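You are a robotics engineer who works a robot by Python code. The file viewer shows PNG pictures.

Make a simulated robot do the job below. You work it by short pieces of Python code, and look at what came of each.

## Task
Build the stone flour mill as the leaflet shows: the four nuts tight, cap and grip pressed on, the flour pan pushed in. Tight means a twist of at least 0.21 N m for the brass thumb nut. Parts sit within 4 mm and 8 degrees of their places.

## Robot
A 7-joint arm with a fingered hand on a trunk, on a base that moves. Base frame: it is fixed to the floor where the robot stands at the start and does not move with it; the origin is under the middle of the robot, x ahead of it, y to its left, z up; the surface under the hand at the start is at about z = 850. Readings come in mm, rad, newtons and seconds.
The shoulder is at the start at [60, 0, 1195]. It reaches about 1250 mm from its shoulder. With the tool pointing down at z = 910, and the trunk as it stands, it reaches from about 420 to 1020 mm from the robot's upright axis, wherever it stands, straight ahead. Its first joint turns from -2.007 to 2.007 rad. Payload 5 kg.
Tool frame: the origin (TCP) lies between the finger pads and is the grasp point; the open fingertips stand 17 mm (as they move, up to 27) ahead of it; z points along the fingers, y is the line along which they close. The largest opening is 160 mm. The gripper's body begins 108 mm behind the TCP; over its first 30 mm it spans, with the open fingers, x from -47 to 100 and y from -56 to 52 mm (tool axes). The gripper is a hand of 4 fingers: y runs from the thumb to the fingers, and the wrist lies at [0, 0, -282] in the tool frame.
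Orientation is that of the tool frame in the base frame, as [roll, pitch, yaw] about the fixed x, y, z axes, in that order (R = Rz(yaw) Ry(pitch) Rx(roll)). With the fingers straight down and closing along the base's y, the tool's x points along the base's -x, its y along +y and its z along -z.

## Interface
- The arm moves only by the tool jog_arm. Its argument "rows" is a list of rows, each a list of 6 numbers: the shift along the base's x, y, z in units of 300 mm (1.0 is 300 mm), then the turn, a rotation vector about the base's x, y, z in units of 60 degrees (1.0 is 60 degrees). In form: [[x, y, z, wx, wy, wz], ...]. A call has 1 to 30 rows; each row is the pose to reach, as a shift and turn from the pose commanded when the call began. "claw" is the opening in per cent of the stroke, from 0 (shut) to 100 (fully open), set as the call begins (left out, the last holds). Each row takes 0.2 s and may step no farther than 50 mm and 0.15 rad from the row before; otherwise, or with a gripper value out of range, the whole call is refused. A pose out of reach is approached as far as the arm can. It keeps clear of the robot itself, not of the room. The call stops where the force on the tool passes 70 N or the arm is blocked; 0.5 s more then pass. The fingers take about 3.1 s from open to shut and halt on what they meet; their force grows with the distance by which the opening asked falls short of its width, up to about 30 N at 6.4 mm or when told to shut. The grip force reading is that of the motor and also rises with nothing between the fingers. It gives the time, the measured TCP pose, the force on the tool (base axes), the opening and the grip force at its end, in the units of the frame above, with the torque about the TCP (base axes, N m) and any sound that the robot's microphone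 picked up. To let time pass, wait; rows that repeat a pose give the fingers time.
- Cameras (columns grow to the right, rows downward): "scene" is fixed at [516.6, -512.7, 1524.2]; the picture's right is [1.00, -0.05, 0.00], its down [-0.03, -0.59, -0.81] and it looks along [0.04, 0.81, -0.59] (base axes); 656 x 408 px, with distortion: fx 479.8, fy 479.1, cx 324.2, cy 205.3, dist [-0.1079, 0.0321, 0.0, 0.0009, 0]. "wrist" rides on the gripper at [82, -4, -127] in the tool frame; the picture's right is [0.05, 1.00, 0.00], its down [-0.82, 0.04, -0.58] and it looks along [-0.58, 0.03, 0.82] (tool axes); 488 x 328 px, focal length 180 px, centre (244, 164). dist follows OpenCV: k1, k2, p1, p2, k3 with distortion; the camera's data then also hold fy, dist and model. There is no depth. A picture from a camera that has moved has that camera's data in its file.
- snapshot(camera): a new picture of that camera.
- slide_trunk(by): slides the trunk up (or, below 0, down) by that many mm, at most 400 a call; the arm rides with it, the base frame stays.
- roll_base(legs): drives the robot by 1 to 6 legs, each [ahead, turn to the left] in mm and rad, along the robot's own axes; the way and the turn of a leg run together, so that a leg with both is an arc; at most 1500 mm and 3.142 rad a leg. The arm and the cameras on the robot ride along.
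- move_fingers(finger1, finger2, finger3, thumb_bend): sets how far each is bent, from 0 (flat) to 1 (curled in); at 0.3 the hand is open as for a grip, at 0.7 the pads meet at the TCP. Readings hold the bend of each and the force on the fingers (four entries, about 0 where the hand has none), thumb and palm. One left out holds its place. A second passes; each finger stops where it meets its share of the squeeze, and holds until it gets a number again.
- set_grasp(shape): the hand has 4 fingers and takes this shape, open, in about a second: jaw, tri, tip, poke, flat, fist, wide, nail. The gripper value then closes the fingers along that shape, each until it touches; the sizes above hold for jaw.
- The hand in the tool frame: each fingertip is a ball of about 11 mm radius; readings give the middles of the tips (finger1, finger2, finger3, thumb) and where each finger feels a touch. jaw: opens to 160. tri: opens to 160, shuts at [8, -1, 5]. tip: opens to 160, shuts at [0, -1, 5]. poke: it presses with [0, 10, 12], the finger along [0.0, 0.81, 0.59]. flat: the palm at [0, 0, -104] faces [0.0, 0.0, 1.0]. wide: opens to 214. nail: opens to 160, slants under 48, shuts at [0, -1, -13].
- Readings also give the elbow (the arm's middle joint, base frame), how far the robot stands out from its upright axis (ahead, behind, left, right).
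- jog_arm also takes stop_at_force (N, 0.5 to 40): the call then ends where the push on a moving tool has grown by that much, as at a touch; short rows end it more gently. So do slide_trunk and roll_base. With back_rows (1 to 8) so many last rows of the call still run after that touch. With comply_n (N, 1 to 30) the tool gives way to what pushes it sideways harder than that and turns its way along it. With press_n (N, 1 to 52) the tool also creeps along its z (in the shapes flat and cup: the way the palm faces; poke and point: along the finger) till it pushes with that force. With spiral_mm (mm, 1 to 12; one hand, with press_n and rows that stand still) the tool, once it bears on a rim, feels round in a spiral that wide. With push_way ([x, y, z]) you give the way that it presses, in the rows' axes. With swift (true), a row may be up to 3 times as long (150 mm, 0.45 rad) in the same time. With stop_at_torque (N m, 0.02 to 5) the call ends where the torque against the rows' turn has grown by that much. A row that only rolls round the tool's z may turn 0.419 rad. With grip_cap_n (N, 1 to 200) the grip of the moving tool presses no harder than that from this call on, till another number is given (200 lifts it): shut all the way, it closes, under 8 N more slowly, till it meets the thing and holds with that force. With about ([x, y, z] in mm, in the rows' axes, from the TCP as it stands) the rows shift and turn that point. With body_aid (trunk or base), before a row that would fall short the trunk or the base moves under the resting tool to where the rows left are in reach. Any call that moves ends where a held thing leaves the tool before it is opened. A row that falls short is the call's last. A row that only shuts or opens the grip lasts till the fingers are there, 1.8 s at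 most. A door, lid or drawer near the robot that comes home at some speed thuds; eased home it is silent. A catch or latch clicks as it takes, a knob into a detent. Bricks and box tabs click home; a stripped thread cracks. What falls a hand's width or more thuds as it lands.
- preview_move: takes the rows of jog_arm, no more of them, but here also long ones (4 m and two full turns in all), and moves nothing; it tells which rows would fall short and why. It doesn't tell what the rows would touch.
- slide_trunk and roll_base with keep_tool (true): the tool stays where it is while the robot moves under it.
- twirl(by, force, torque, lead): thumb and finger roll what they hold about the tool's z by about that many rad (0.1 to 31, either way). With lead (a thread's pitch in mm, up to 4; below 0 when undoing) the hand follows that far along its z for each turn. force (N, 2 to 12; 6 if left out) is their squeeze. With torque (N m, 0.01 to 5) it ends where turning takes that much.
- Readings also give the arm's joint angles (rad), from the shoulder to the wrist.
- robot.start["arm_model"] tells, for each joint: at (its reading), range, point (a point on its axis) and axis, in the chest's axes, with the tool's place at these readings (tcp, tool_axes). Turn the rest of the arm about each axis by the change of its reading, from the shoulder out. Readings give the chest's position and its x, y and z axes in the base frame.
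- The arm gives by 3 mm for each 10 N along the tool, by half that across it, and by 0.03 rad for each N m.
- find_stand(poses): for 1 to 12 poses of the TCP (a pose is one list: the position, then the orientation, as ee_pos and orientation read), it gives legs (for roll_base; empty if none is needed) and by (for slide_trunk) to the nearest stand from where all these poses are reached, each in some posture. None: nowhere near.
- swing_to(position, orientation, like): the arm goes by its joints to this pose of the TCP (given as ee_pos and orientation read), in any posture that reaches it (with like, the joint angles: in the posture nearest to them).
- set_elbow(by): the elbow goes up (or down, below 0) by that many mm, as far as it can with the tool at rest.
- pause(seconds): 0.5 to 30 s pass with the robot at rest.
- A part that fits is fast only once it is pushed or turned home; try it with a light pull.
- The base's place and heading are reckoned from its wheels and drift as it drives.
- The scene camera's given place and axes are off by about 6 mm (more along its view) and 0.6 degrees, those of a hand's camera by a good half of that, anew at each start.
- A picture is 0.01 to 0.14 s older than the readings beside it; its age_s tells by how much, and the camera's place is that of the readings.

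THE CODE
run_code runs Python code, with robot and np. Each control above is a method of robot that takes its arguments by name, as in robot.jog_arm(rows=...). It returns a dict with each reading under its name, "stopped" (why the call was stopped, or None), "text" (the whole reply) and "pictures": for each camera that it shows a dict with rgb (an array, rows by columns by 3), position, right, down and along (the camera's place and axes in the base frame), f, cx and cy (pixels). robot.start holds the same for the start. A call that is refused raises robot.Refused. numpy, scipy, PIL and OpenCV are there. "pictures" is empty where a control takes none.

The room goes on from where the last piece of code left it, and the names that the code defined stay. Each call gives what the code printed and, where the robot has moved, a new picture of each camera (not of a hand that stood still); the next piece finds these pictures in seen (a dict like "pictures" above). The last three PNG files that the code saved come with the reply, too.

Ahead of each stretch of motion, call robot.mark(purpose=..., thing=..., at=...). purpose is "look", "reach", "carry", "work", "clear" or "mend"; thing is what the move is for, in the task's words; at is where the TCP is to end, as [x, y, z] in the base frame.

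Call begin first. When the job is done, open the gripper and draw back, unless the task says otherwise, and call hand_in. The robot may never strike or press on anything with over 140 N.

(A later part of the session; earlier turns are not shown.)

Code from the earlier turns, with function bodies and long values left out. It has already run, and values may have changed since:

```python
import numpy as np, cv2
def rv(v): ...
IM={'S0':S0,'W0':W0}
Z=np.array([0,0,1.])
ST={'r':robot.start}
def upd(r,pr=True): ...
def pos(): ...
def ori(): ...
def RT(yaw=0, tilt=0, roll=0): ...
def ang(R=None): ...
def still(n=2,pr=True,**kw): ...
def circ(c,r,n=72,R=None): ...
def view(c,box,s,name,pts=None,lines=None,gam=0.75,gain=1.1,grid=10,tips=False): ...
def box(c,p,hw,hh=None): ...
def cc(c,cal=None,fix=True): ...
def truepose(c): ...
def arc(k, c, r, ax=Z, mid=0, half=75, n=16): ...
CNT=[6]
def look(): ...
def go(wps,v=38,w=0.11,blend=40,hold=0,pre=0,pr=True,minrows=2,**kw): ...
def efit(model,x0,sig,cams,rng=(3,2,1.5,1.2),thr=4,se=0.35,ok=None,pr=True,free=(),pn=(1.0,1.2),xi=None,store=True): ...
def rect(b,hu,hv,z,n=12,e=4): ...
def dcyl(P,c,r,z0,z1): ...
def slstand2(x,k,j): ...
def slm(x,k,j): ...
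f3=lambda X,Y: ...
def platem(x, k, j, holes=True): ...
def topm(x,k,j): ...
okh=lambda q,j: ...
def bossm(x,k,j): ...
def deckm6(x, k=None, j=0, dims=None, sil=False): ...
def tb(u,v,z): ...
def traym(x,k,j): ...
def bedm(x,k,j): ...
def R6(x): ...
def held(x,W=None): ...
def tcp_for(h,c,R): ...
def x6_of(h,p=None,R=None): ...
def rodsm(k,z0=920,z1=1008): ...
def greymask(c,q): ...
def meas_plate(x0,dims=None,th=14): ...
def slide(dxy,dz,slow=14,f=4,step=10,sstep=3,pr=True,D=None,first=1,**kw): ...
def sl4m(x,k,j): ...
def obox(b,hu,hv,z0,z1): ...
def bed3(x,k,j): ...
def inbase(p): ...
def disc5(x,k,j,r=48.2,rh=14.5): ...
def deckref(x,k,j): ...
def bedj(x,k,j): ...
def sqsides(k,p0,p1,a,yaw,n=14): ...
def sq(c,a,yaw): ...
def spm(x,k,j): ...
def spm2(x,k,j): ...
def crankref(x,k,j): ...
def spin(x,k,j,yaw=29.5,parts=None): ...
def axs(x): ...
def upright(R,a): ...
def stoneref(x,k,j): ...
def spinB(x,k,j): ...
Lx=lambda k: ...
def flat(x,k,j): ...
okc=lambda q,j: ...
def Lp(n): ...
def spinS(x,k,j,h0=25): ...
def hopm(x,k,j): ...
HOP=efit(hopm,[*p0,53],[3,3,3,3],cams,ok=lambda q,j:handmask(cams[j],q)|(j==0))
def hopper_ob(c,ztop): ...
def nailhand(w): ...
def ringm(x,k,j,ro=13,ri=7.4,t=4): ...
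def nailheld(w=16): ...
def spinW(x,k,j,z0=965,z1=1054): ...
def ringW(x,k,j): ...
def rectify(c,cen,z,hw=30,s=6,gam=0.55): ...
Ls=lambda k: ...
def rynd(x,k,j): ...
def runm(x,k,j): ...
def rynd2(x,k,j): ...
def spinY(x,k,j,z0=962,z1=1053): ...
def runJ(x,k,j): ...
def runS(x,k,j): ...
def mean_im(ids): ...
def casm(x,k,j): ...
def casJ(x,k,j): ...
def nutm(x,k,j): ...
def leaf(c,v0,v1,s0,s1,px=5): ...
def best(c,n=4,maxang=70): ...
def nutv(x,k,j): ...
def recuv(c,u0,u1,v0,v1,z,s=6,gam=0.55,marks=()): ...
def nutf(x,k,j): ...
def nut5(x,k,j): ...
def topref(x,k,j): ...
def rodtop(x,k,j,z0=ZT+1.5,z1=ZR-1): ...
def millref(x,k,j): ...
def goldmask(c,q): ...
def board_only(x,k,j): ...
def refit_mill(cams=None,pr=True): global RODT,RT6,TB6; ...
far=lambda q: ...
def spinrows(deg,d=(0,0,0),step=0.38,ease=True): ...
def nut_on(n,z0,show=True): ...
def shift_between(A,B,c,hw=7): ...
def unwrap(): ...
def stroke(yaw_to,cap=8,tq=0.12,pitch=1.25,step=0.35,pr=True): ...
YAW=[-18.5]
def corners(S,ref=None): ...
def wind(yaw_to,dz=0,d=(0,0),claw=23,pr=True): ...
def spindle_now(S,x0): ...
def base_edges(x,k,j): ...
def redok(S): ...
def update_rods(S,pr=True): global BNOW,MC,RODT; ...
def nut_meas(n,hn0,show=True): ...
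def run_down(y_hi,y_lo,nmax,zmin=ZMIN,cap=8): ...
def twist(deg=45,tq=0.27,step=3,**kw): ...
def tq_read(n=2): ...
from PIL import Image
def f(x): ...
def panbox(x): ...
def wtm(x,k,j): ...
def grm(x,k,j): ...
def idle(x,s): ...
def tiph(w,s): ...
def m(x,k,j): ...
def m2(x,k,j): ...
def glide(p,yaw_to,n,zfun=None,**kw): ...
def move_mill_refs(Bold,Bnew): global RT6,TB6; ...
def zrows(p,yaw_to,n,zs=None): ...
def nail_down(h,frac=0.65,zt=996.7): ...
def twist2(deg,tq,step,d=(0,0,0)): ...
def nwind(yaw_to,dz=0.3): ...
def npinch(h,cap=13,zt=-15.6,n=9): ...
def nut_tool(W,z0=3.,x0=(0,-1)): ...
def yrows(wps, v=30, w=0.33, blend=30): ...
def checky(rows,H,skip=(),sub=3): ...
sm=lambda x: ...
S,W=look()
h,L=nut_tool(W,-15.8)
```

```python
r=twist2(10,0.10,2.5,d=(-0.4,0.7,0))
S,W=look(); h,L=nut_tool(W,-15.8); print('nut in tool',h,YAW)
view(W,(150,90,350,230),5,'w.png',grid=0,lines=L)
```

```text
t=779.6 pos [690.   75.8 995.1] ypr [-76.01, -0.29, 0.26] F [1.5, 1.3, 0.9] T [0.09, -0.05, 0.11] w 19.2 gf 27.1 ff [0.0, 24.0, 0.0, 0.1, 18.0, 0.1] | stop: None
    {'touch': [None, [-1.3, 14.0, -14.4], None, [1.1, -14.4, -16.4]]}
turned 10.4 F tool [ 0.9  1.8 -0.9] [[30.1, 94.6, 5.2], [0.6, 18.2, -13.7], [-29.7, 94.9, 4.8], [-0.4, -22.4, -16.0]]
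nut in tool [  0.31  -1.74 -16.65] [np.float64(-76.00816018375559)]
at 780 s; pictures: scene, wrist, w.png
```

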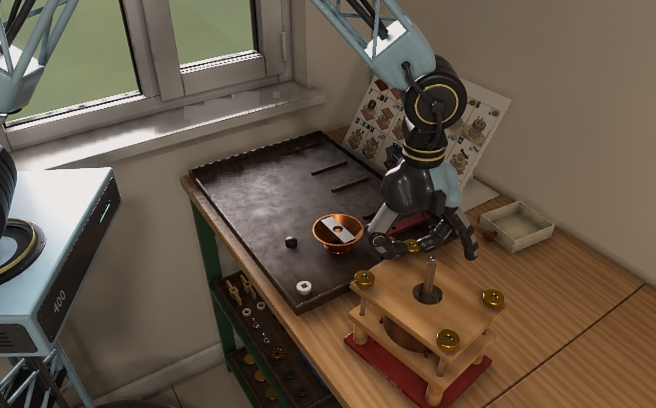

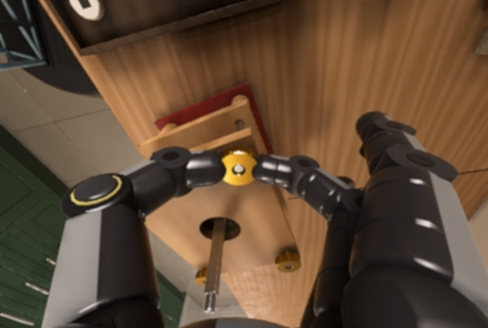

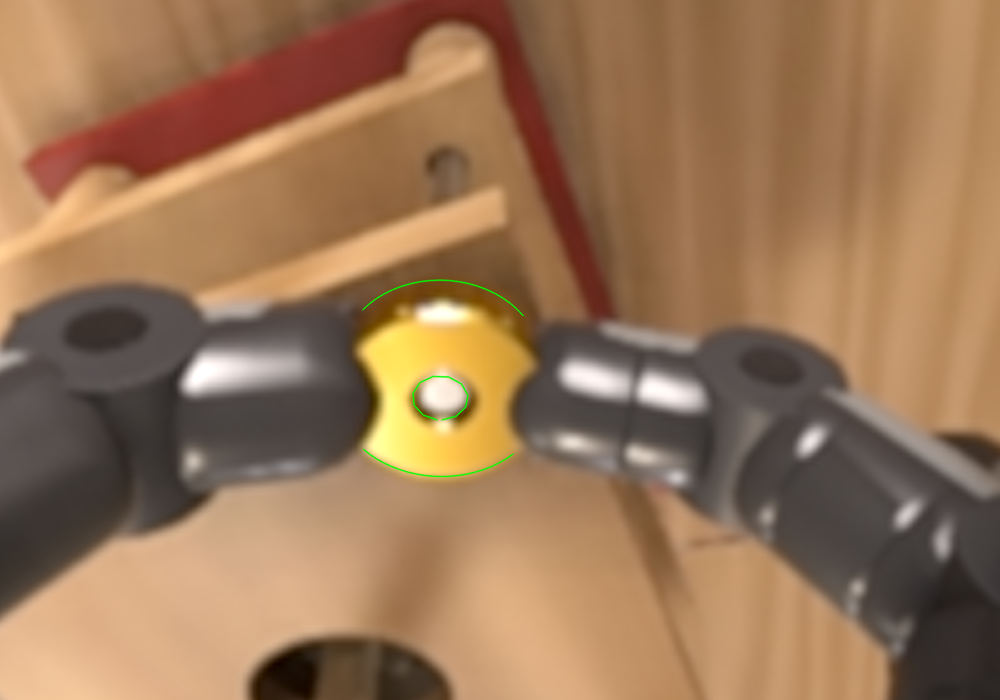

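```python
r=twist2(15,0.18,3,d=(0.1,0.2,0))
S,W=look(); h,L=nut_tool(W,-16.3); print('nut in tool',h,YAW)
view(W,(150,90,350,230),5,'w.png',grid=0,lines=L)
```

```text
t=781.0 pos [689.9  72.3 995. ] ypr [-90.91, -0.29, 0.49] F [-0.7, -8.8, -0.1] T [0.15, -0.07, 0.28] w 17.0 gf 27.1 ff [0.0, 23.3, 0.1, 0.1, 26.7, 0.0] | stop: None
    {'touch': [None, [0.1, 13.7, -12.5], None, [2.6, -15.8, -15.5]]}
turned 14.9 F tool [-8.8 -0.6  0.1] [[30.1, 94.6, 5.2], [0.1, 16.6, -12.7], [-29.7, 94.9, 4.8], [-0.1, -21.4, -15.4]]
t=783.8 pos [688.9  72.9 996.1] ypr [-90.56, -0.17, 0.32] F [-0.16, -0.97, 1.59] T [0.0, 0.05, 0.01] w 38.8 gf 0.1 ff [0.0, 0.2, 0.0, 0.0, 0.2, 0.1] | stop: None
nut in tool [ -1.26   1.01 -16.24] [np.float64(-90.90506285715702)]
at 784 s; pictures: scene, wrist, w.png
```

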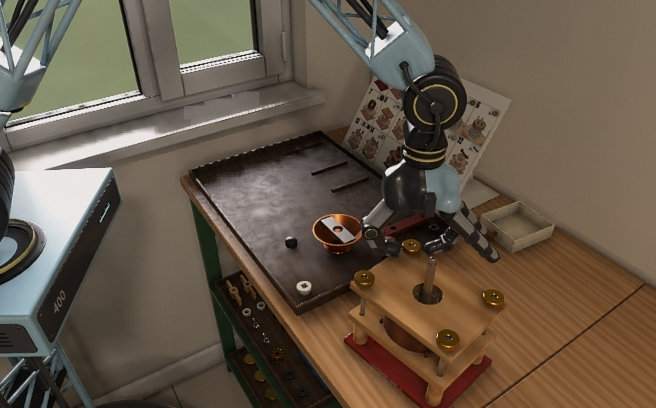

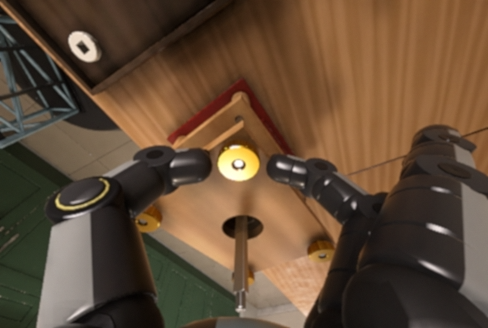

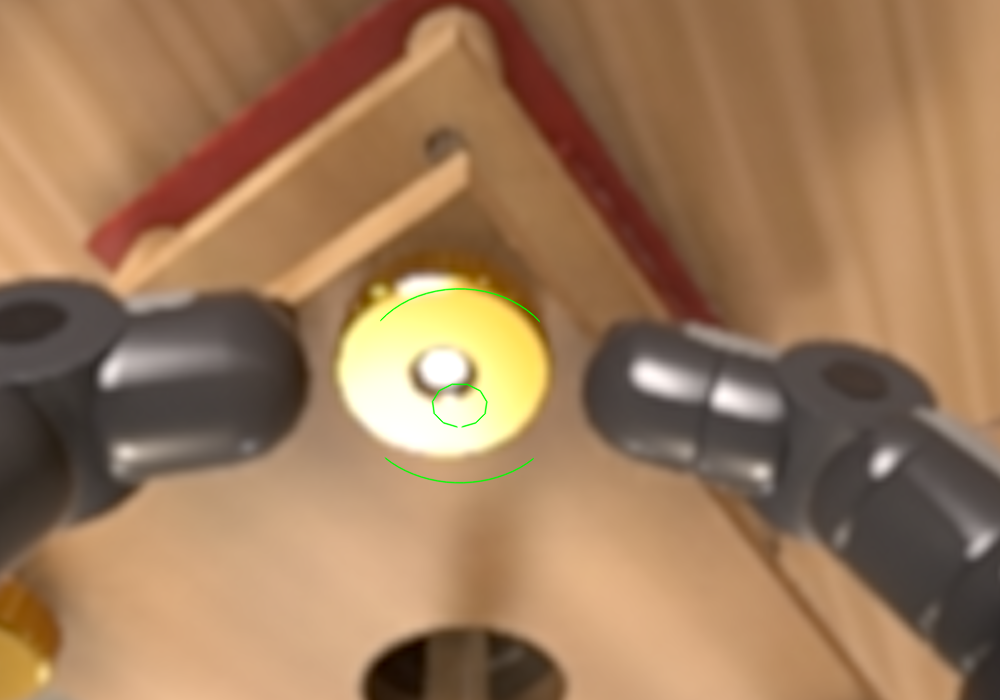

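```python
Sm=mean_im(list(range(CNT[0]-3,CNT[0]+1)))
view(Sm,box(S,np.r_[HOP[:2],890],36,30),14,'a.png',grid=10,gam=0.65)
i=CNT[0]-8; print([(j,IM['W%d'%j]['tcp'].round().tolist(),round(ang(IM['W%d'%j]['R'])[0])) for j in range(138,CNT[0]+1) if j%1==0 and (j<160 or j>180)][:70])
a=view(IM['W157'],(150,0,330,130),5,None,grid=0); b=view(IM['W154'],(180,0,420,130),5,None,grid=0)
Image.fromarray(np.hstack([a,b])).save('w.png')
```

```text
[(138, [772.0, 262.0, 895.0], -69), (139, [773.0, 261.0, 877.0], -69), (140, [774.0, 261.0, 922.0], -69), (141, [699.0, 97.0, 1037.0], 55), (142, [699.0, 94.0, 1032.0], 55), (143, [700.0, 92.0, 1024.0], 55), (144, [700.0, 93.0, 1022.0], 55), (145, [700.0, 96.0, 1022.0], -135), (146, [701.0, 94.0, 1020.0], 85), (147, [701.0, 94.0, 1019.0], 85), (148, [702.0, 95.0, 1017.0], 85), (149, [702.0, 93.0, 1018.0], 85), (150, [702.0, 95.0, 1017.0], -140), (151, [700.0, 95.0, 1019.0], 85), (152, [701.0, 97.0, 1018.0], 85), (153, [700.0, 92.0, 1018.0], -140), (154, [606.0, 168.0, 914.0], -56), (155, [604.0, 164.0, 896.0], -59), (156, [607.0, 165.0, 878.0], -59), (157, [627.0, 179.0, 941.0], -59), (158, [696.0, -101.0, 1034.0], -95), (159, [696.0, -95.0, 1034.0], -95), (181, [693.0, -98.0, 1014.0], 101), (182, [701.0, -112.0, 1016.0], 152), (183, [700.0, -113.0, 996.0], 152), (184, [699.0, -115.0, 996.0], 152), (185, [699.0, -114.0, 996.0], 152), (186, [699.0, -116.0, 994.0], 131), (187, [699.0, -116.0, 995.0], 128), (188, [699.0, -116.0, 995.0], 123), (189, [602.0, 7.0, 1016.0], 168), (190, [603.0, 9.0, 997.0], 168), (191, [603.0, 8.0, 998.0], 168), (192, [603.0, 8.0, 998.0], 101), (193, [601.0, 8.0, 997.0], 172), (194, [602.0, 7.0, 997.0], 172), (195, [603.0, 6.0, 997.0], 142), (196, [602.0, 6.0, 996.0], 142), (197, [602.0, 7.0, 996.0], 122), (198, [602.0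, 7.0, 996.0], 112), (199, [602.0, 7.0, 996.0], 102), (200, [687.0, 76.0, 1017.0], -22), (201, [688.0, 76.0, 996.0], -22), (202, [688.0, 77.0, 996.0], -22), (203, [689.0, 76.0, 996.0], -22), (204, [690.0, 76.0, 996.0], -46), (205, [690.0, 76.0, 996.0], -66), (206, [690.0, 76.0, 995.0], -76), (207, [689.0, 73.0, 996.0], -91)]
at 784 s; pictures: a.png
```

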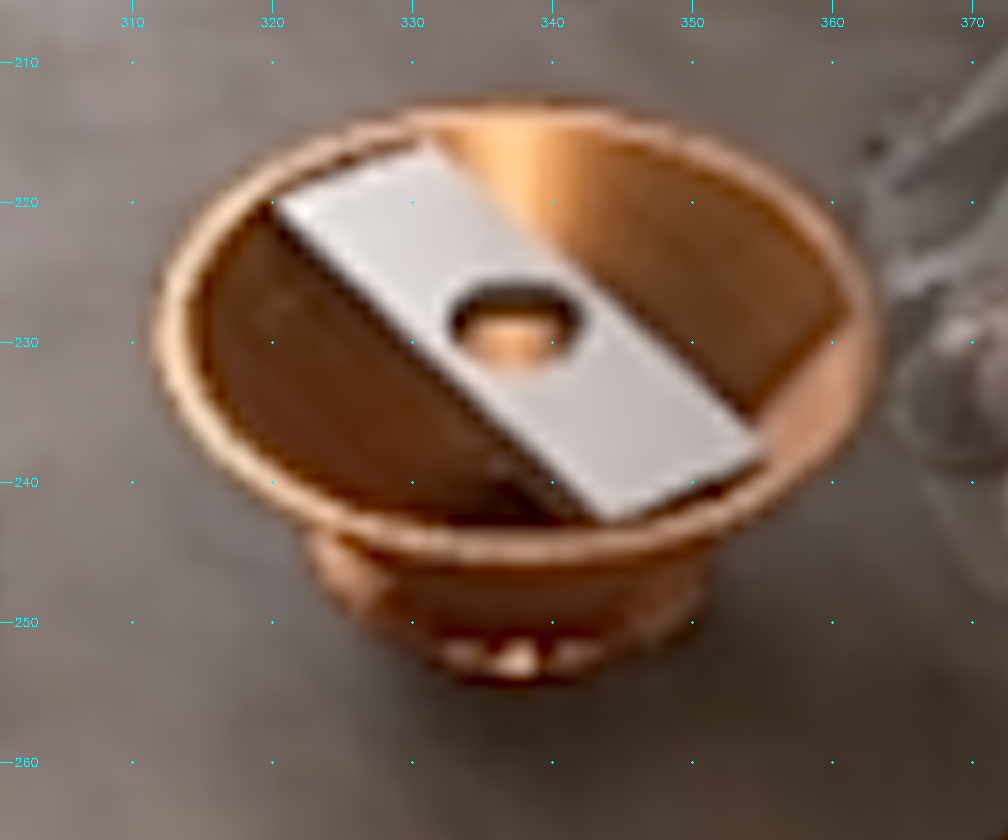

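```python
def crop(c,p,hw,hh,s,lines=None,gam=0.65): 
    b=box(c,p,hw,hh); H_,W_=c['rgb'].shape[:2]; b=(max(0,min(b[0],W_-2*hw)),max(0,min(b[1],H_-2*hh))); return view(c,(b[0],b[1],b[0]+2*hw,b[1]+2*hh),s,None,grid=0,lines=lines,gam=gam)
pc=np.r_[HOP[:2],890]
ims=[crop(IM['W%d'%j],pc,50,45,5) for j in (145,153,189,191,192,199)]
Image.fromarray(np.vstack([np.hstack(ims[:3]),np.hstack(ims[3:])])).save('w.png')
view(IM['W157'],(150,0,330,130),6,'b.png',grid=0)
```

```text
at 784 s; pictures: w.png, b.png
```

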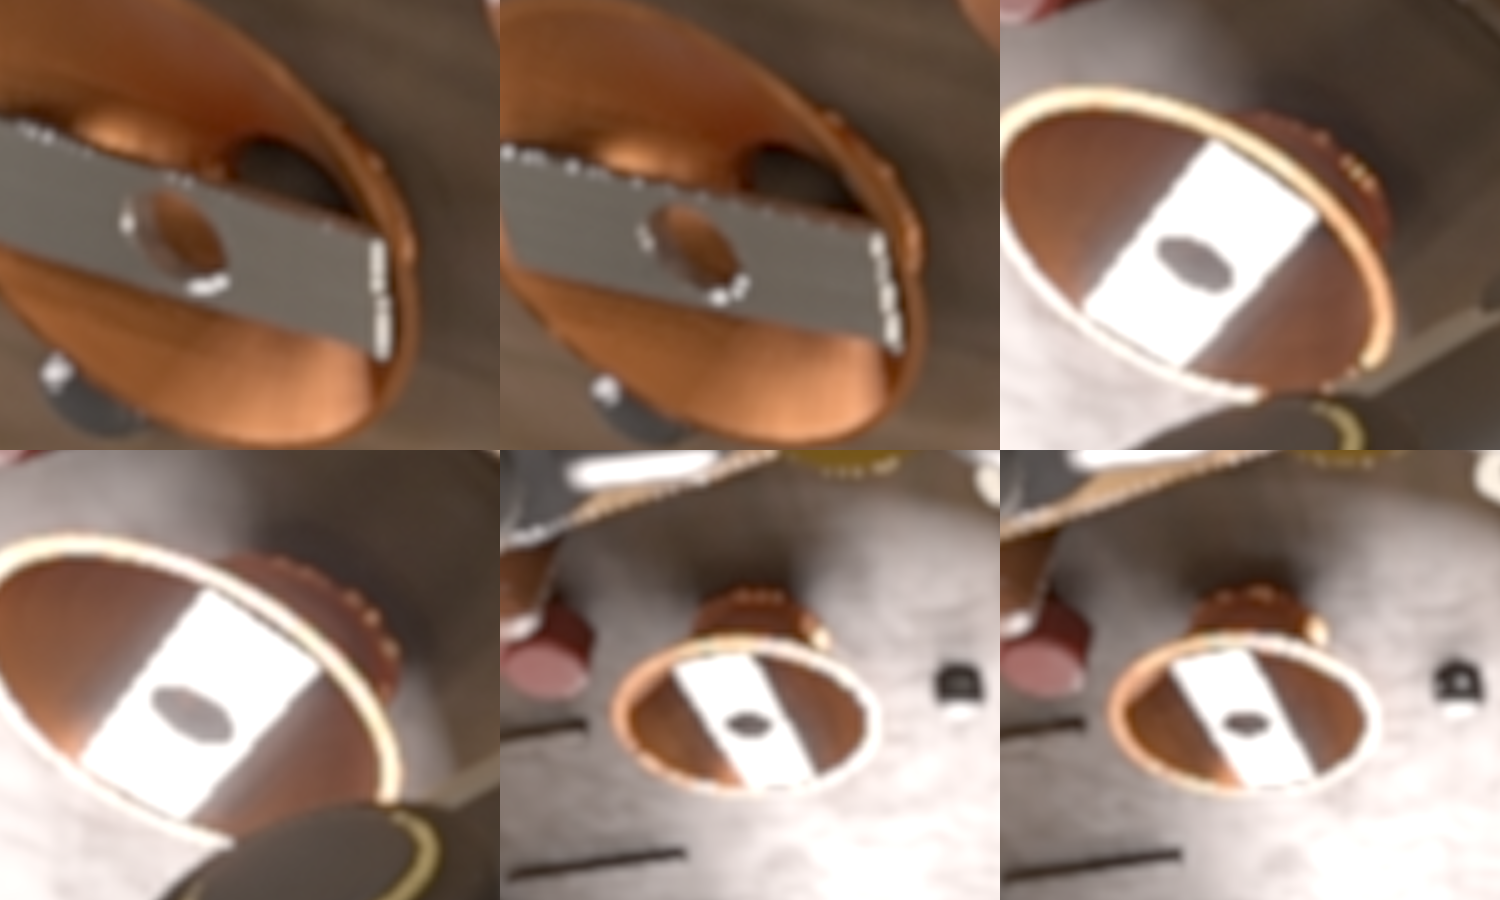

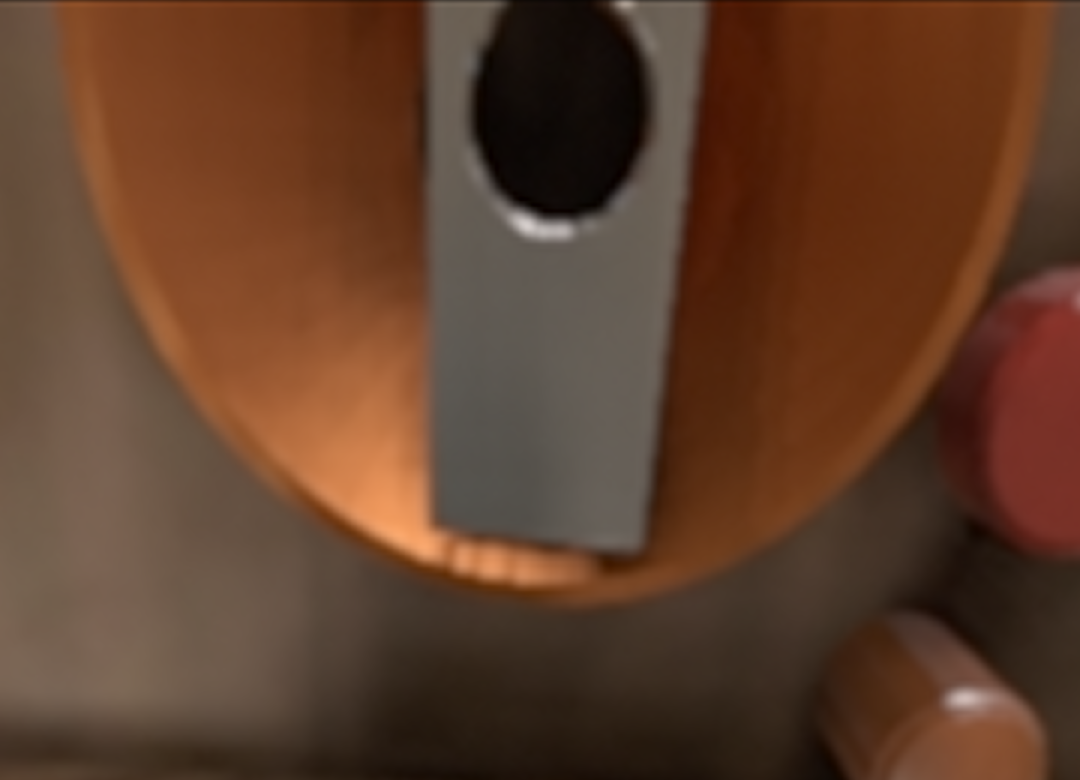

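```python
def hopf(x,k,j):
    # cx, cy, zrim, r, yaw, halfwidth, halflength, zbridge, rhole
    c=np.array(x[:3]); b=[x[0],x[1],x[4]]
    L=[arc(k,c,x[3],Z,180,100,40)]+rect(b,x[5],x[6],x[7],12,4)+[arc(k,np.r_[x[:2],x[7]],x[8],Z,0,80,12)]
    return L
cams=[IM['W157'],IM['W154'],IM['W145'],IM['W153'],IM['W189'],IM['W191'],Sm]
for c in cams[:-1]: c.pop('fix',None)
HP=efit(hopf,[*HOP[:3],52.5,29.5,14.5,45,911,10.5],[2,2,2,1,5,2,3,2,1],cams,rng=(4,2.5,1.5,1.2),ok=lambda q,j:np.ones(len(q),bool),free=(0,1,2,3,4,5),pn=(0.7,0.7))
def prof(x): 
    return [circ(np.r_[x[:2],z],r) for r,z in ((x[3],x[2]),(30,874),(30,870),(20.5,860))]
a=view(Sm,box(S,np.r_[HOP[:2],890],36,30),12,None,grid=0,gam=0.65,lines=hopf(HP,cc(Sm),0)+prof(HP)[1:])
b=crop(IM['W199'],pc,36,30,12,lines=hopf(HP,cc(IM['W199']),0)+prof(HP)[1:])
Image.fromarray(np.hstack([a,b])).save('a.png')
view(IM['W157'],(150,0,330,130),6,'b.png',grid=0,lines=hopf(HP,cc(IM['W157']),0))
```

```text
fit [581.93 251.97 908.28  52.86  29.74  14.43  44.18 911.17   9.29] sd [0.21 0.36 0.41 0.18 0.16 0.07 0.12 0.34 0.11] n 505 mad 0.25 [[0.61, -0.33, -0.93], [0.58, 0.73, -0.71], [-0.33, -1.21, -0.6], [-0.6, 0.79, 0.21], [-0.78, -0.89, -0.01], [-1.07, -0.68, 0.19]]
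at 784 s; pictures: a.png, b.png
```

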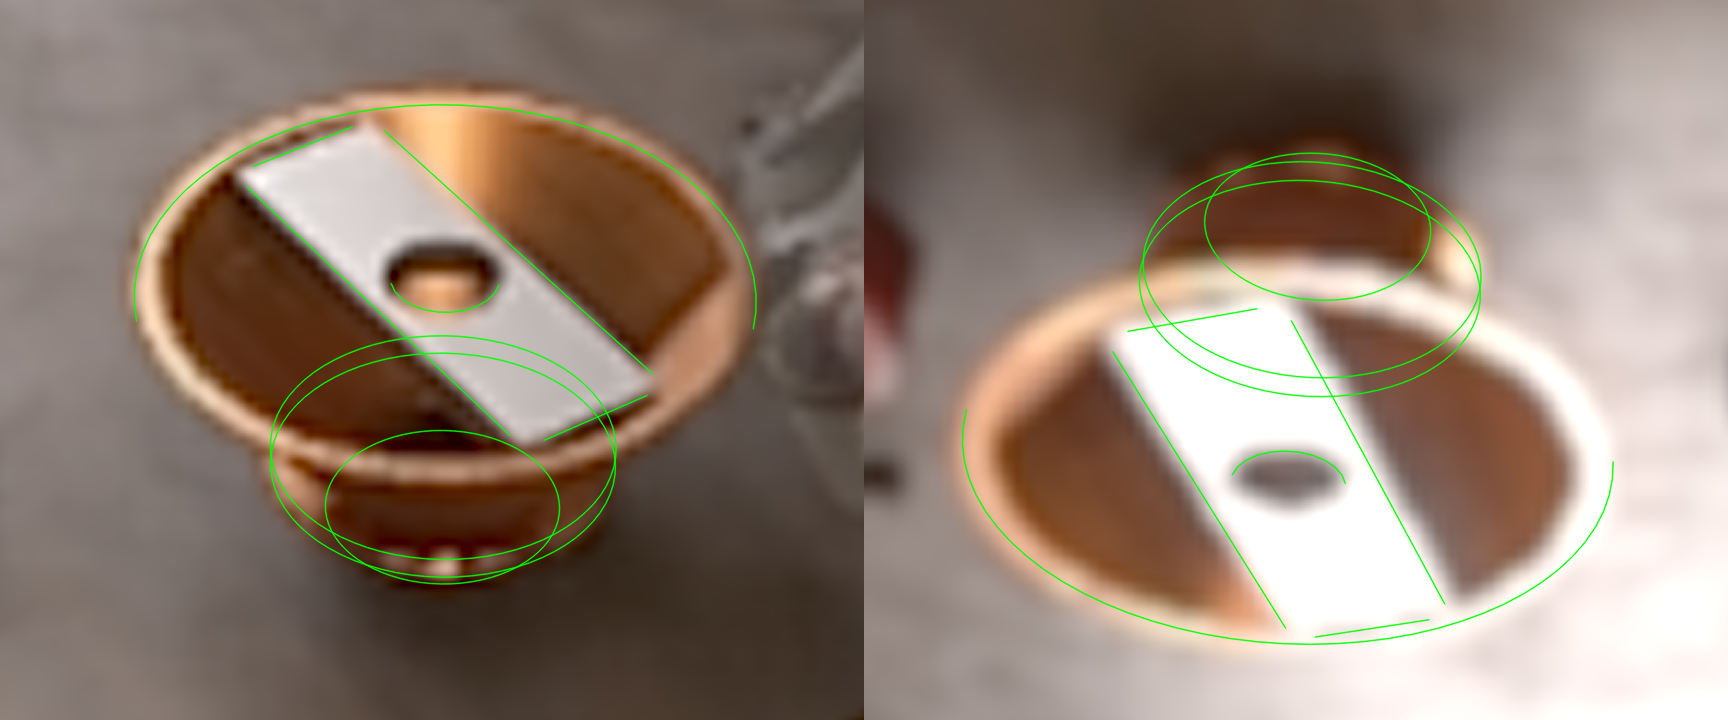

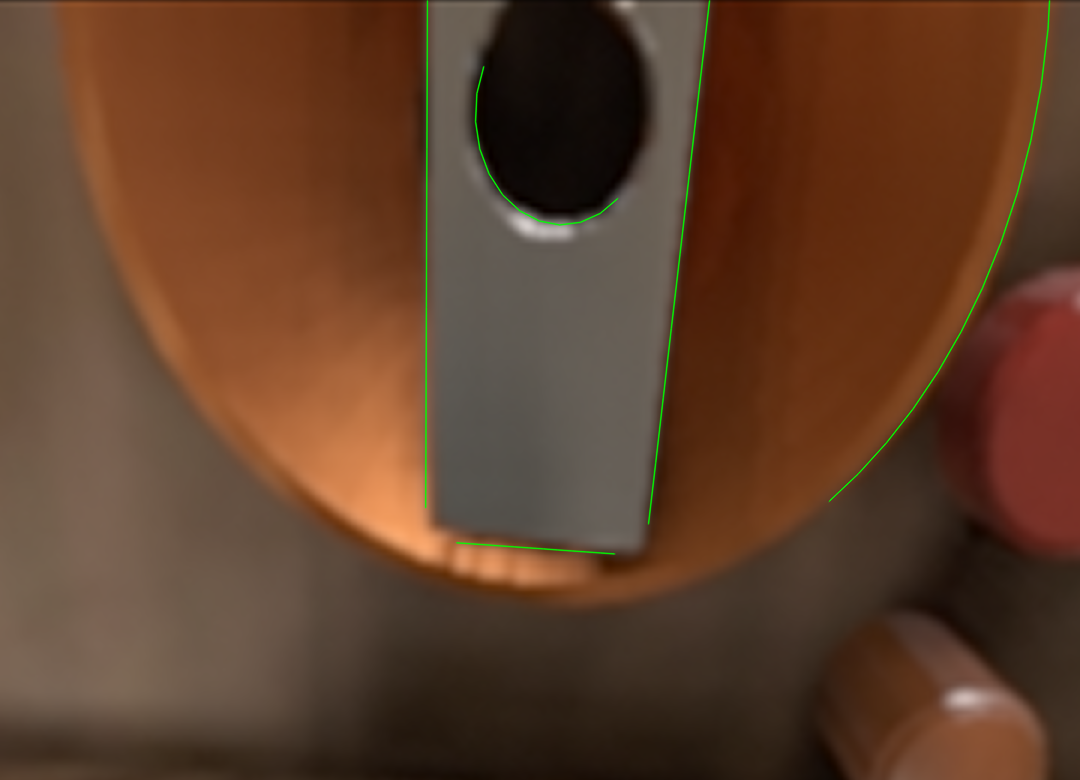

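```python
seenw=set()
for key,c in IM.items():
    if key.startswith('W') and 'tips' in c:
        t=np.array(c['tips'])
        if t[0,1]<90 and t[1,1]>33:
            w=round((t[1,1]-t[3,1]-22)/3)
            if w not in seenw: seenw.add(w); print(key,c['tcp'].round(),t.round(1).tolist())
# spindle and mill now
S,W=look(); update_rods(S)
```

```text
W22 [552. 626. 951.] [[30.1, 34.3, 6.0], [0.4, 34.6, 6.0], [-30.7, 34.1, 6.4], [0.9, -37.7, 4.6]]
W27 [551. 626. 908.] [[29.8, 86.0, 6.0], [-0.2, 86.1, 5.6], [-29.6, 85.8, 6.4], [-0.3, -88.0, 3.4]]
W28 [535. 616. 881.] [[30.6, 85.4, 6.3], [0.0, 84.9, 6.7], [-30.1, 84.6, 6.3], [-0.3, -88.0, 3.4]]
W29 [537. 617. 900.] [[30.0, 80.5, 8.5], [-0.6, 81.1, 7.5], [-29.9, 80.3, 6.8], [0.7, -77.1, 6.0]]
W34 [384. 600. 879.] [[29.6, 67.4, 6.9], [0.6, 66.6, 8.1], [-30.3, 66.8, 5.8], [0.6, -70.0, 5.2]]
W35 [386. 597. 897.] [[29.7, 45.6, 5.9], [0.1, 56.1, 6.1], [-30.3, 47.8, 6.4], [0.3, -57.2, 4.6]]
W55 [480. 362. 882.] [[30.1, 69.8, 6.8], [-0.3, 69.0, 6.3], [-29.8, 69.0, 6.9], [0.7, -71.5, 4.1]]
W56 [482. 360. 879.] [[30.2, 47.5, 5.8], [0.1, 55.8, 6.3], [-30.5, 47.3, 6.9], [0.3, -57.9, 3.7]]
W64 [443. 491. 906.] [[29.6, 79.4, 7.5], [-0.3, 79.2, 6.2], [-29.5, 80.3, 7.2], [-0.3, -82.6, 4.7]]
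fit [692.89 -19.74  38.6 ] sd [0.36 0.34 0.28] n 22 mad 0.14 []
rods {'NL': [601.93, 8.07], 'FL': [687.48, 76.58], 'FR': [784.99, -45.2], 'NR': [699.43, -113.7]} [693.46 -18.56]
at 784 s; pictures: none, as the robot has not moved
```

```python
robot.mark(purpose='clear',thing='brass thumb nut',at=[668,115,1045])
r=go([(pos()+[0,0,30],None),(np.array([665,118,1045.]),RT(-93))],v=24,blend=14)
robot.mark(purpose='reach',thing='hopper',at=[*HP[:2],914])
r=upd(robot.set_grasp(shape='jaw'))
RH=RT(-99.5,0,-0.85); pH=np.r_[HP[:2],945]-RH@np.array([0,-1.0,0])
r=go([(pH+[12,-18,55],RH),(pH,RH)],v=32,blend=45,claw=82); unwrap()
S,W=look()
hf=efit(lambda x,k,j:hopf(np.r_[x[:2],x[2]-2.9,HP[3],x[3],HP[5],HP[6],x[2],HP[8]],k,j)[1:]+[arc(k,np.r_[x[:3]],53,Z,180,55,24)],[*HP[:2],911.2,29.7],[3,3,2,2],[W],ok=lambda q,j:np.ones(len(q),bool))
print(ori().T@(hf[:3]-pos()),r['fingertips'])
view(W,(60,0,440,260),3,'w.png',grid=0,lines=[circ(hf[:3],53),circ(hf[:3],10)]+rect([hf[0],hf[1],hf[3]],HP[5],HP[6],hf[2]))
```

```text
t=785.4 pos [ 666.4  121.3 1044.1] ypr [-93.31, -0.17, -0.26] F [0.1, 0.3, -0.5] T [0.01, -0.03, 0.01] w 39.2 gf 0.1 ff [0.0, 0.0, 0.0, 0.0, 0.0, 0.0] | stop: None
t=786.3 pos [ 666.2  121.4 1044.1] ypr [-93.31, -0.17, -0.38] F [-0.2, 0.2, 0.8] T [-0.01, 0.02, 0.01] w 158.5 gf 0.1 ff [0.1, 0.0, 0.0, 0.0, 0.0, 0.1] | stop: None
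t=788.5 pos [583.3 252.6 944.2] ypr [-99.9, -0.06, 1.12] F [-1.0, 0.1, -0.4] T [-0.02, 0.0, -0.04] w 130.8 gf 0.0 ff [0.1, 0.0, 0.0, 0.1, 0.0, 0.0] | stop: None
fit [582.32 253.28 910.81  29.57] sd [0.12 0.19 0.32 0.31] n 81 mad 0.16 []
[ 0.53 -1.73 33.37] [[29.4, 76.1, 6.5], [0.7, 76.1, 5.9], [-30.2, 77.2, 7.0], [0.0, -79.1, 3.9]]
at 789 s; pictures: scene, wrist, w.png
```

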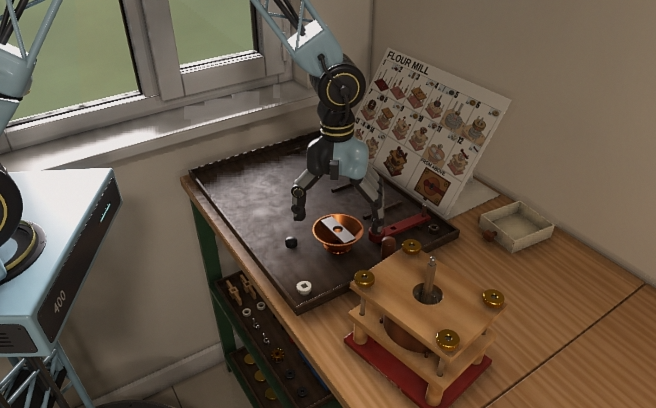

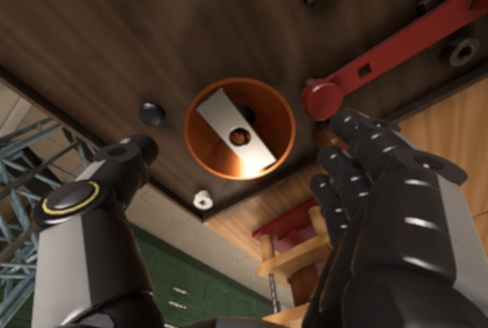

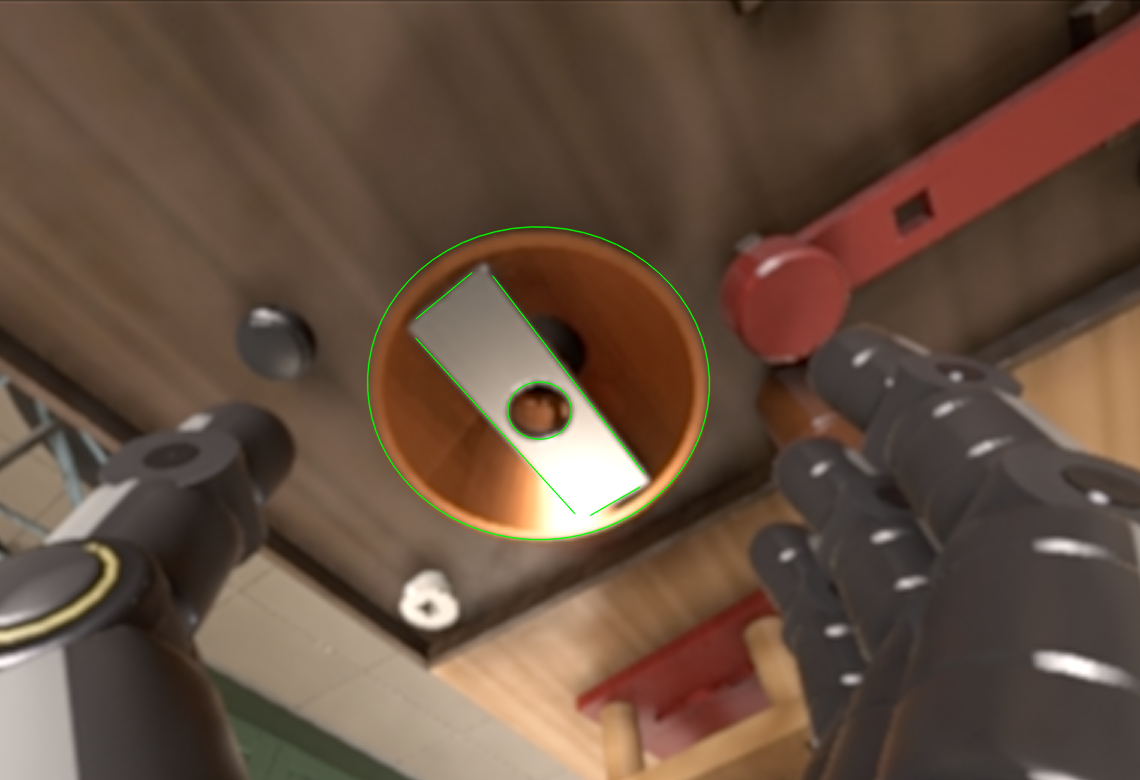

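```python
WH=W
def rimf(x,k,j): return [circ(x[:3],x[3],72)]
allok=lambda q,j:np.ones(len(q),bool)
for cams_ in ([W,S],[W,S,IM['W157'],IM['W154'],IM['W145']]):
    xr=efit(rimf,[582.2,252.5,910,52.3],[3,3,3,2],cams_,rng=(2,1.5,1.2),ok=allok)
def brf(x,k,j): return rect([x[0],x[1],x[3]],x[4],x[5],x[2],12,4)
xb=efit(brf,[582.2,252.5,911,29.6,14.4,44.2],[3,3,3,2,1,1],[W,S,IM['W157'],IM['W154'],IM['W145']],rng=(2,1.5,1.2),ok=allok)
a=view(W,(175,65,305,190),7,None,grid=0,lines=rimf(xr,0,0)+brf(xb,0,0))
b=view(S,box(S,np.r_[HOP[:2],905],31,31),14,None,grid=0,lines=rimf(xr,0,0)+brf(xb,0,0))
Image.fromarray(np.hstack([a[:868],b[:868]])).save('w.png')
```

```text
fit [582.44 253.34 912.06  51.75] sd [0.09 0.16 0.28 0.11] n 128 mad 0.17 []
fit [582.04 252.69 910.77  52.05] sd [0.06 0.06 0.13 0.06] n 235 mad 0.25 []
fit [582.   252.42 910.4   29.38  14.34  44.65] sd [0.08 0.08 0.14 0.19 0.07 0.08] n 190 mad 0.29 []
at 789 s; pictures: w.png
```

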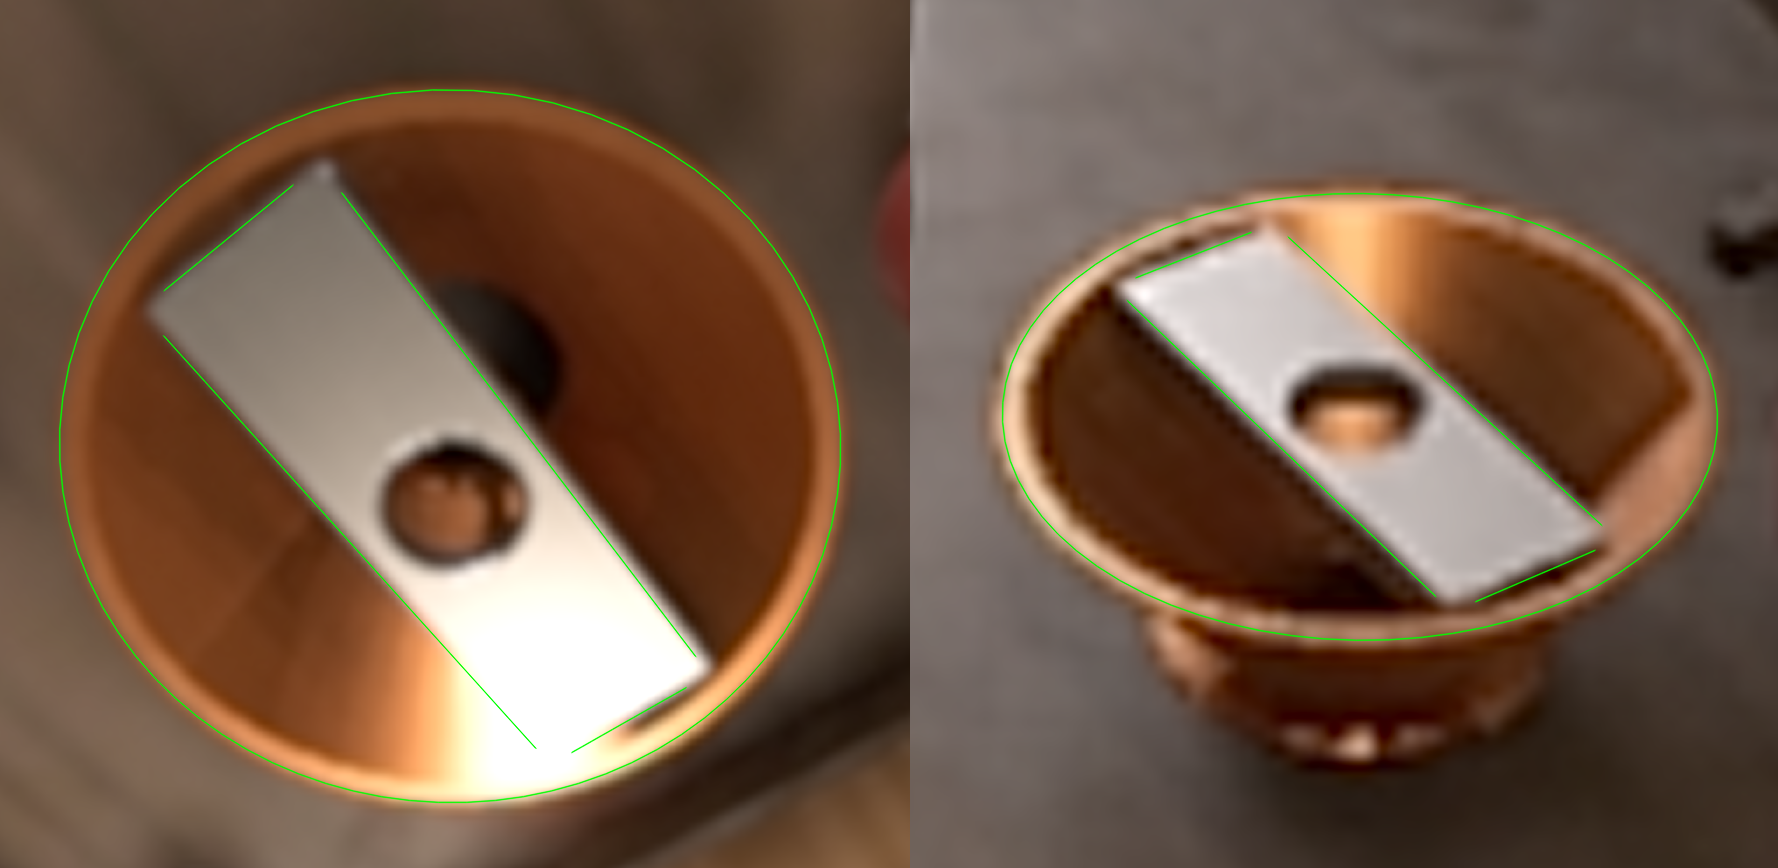

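```python
r=slide([0,0.3],pos()[2]-913.8,slow=1,f=3,step=6,first=2,claw=74)
S,W=look()
def hop_in(W,S=None,x0=None,sig=(3,3,3)):
    def m(x,k,j):
        c=np.array(x[:3]); ax=np.array([x[4],x[5],100.]); ax/=np.linalg.norm(ax); Rr=rv(np.cross(Z,ax))
        L=[arc(k,c,52.1,ax,0,60,24),arc(k,c,52.1,ax,180,45,18)]+[(l-c)@Rr.T+c for l in rect([x[0],x[1],x[3]],14.35,44.6,x[2],12,4)]
        return L
    x=efit(m,x0,list(sig)+[3,3,3],[W]+([S] if S is not None else []),rng=(3,2,1.5,1.2),ok=lambda q,j:allok(q,j) if j==0 else greymask(S,q)|True)
    tp,tR=truepose(W); print('in tool',tR.T@(x[:3]-tp)); return x,m
hx,hm=hop_in(W,None,[582.2,253,910.8,29.5,0,0]); print(r['fingertips'])
view(W,(100,40,390,260),4,'w.png',grid=0,lines=hm(hx,cc(W),0),tips=True)
```

```text
t=790.1 pos [582.3 251.4 914.1] ypr [-99.9, -0.06, 1.12] F [-0.5, -0.2, 0.1] T [0.02, -0.01, -0.03] w 117.3 gf 0.1 ff [0.0, 0.0, 0.0, 0.0, 0.0, 0.0] | stop: None
fit [580.59 252.02 911.76  29.7    0.71   0.58] sd [0.11 0.14 0.4  0.31 0.65 0.74] n 86 mad 0.19 []
in tool [ 0.32 -1.83  2.3 ]
[[29.5, 69.8, 6.2], [0.3, 69.0, 6.1], [-29.9, 69.2, 6.5], [0.1, -71.9, 4.6]]
at 790 s; pictures: scene, wrist, w.png
```

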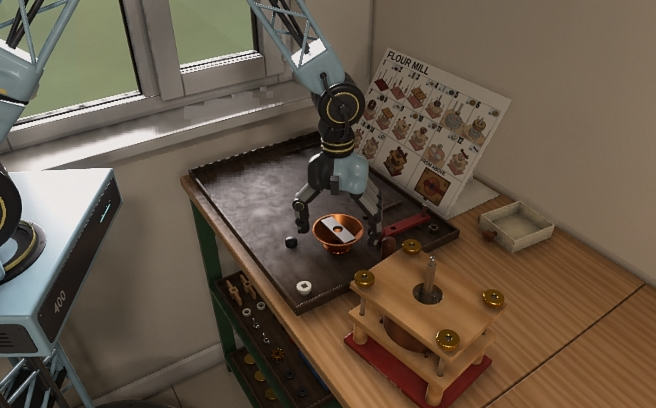

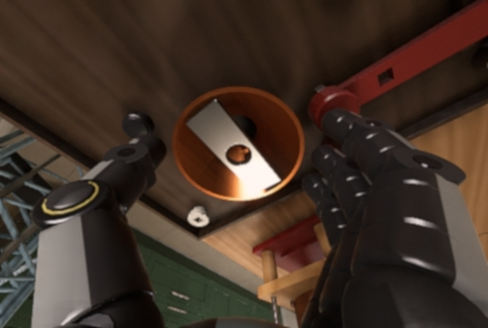

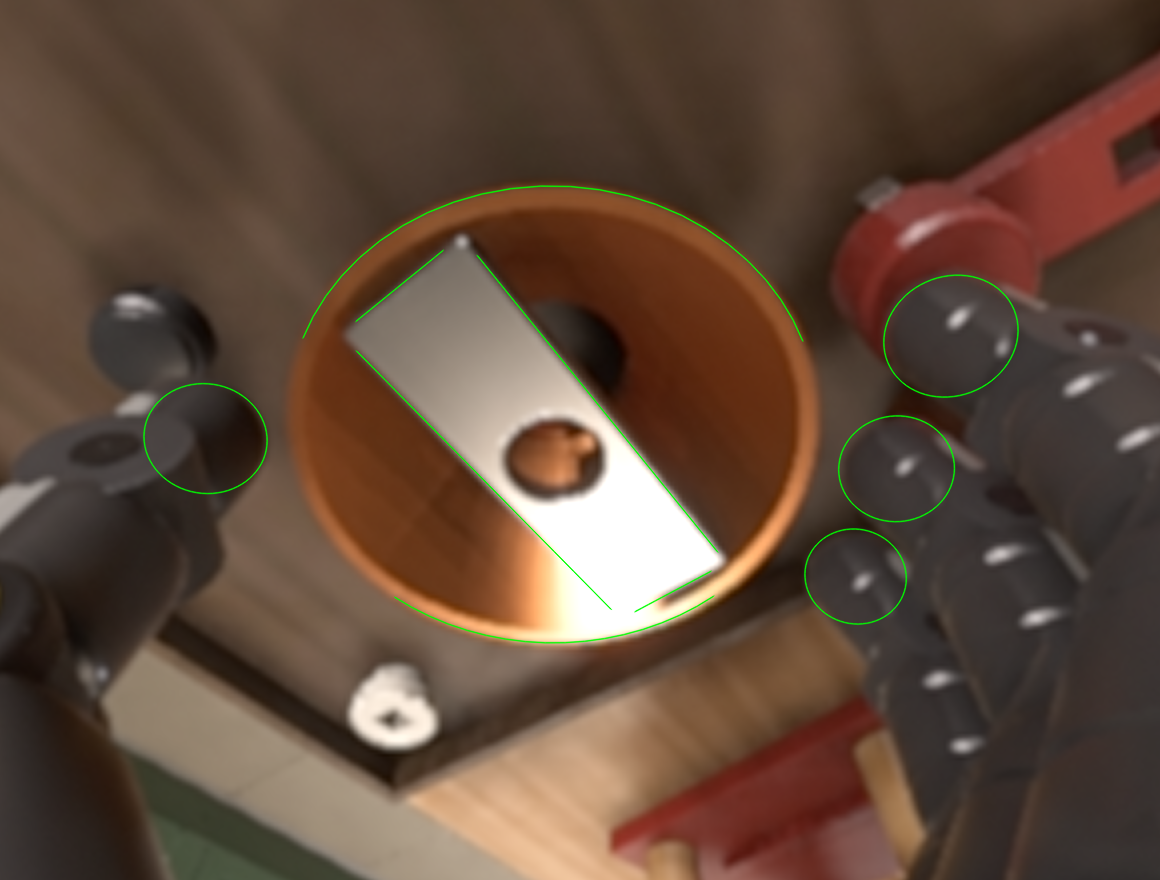

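```python
r=still(7,claw=0,grip_cap_n=16); print(r['wrist_force'],r['fingertips'])
S,W=look()
hx,hm=hop_in(W,None,hx)
view(W,(100,40,390,260),4,'w.png',grid=0,lines=hm(hx,cc(W),0))
```

```text
t=792.5 pos [581.9 251.5 914. ] ypr [-99.9, -0.06, 1.12] F [0.14, 0.03, -0.05] T [0.01, 0.04, 0.02] w 88.6 gf 15.7 ff [5.5, 5.4, 5.2, 0.0, 17.6, 0.1] | stop: None
    {'touch': [[27.1, 43.2, 3.8], [-1.5, 51.1, 3.4], [-24.6, 44.1, 3.6], [1.9, -52.3, 1.8]]}
[-1.6, -0.1, 0.4] [[29.7, 50.4, 6.2], [0.5, 58.9, 5.6], [-29.8, 50.0, 6.2], [0.3, -61.5, 3.4]]
fit [580.7  252.13 911.46  29.93   0.95   1.27] sd [0.11 0.15 0.44 0.31 0.65 0.79] n 86 mad 0.19 []
in tool [ 0.42 -1.34  2.51]
at 793 s; pictures: scene, wrist, w.png
```

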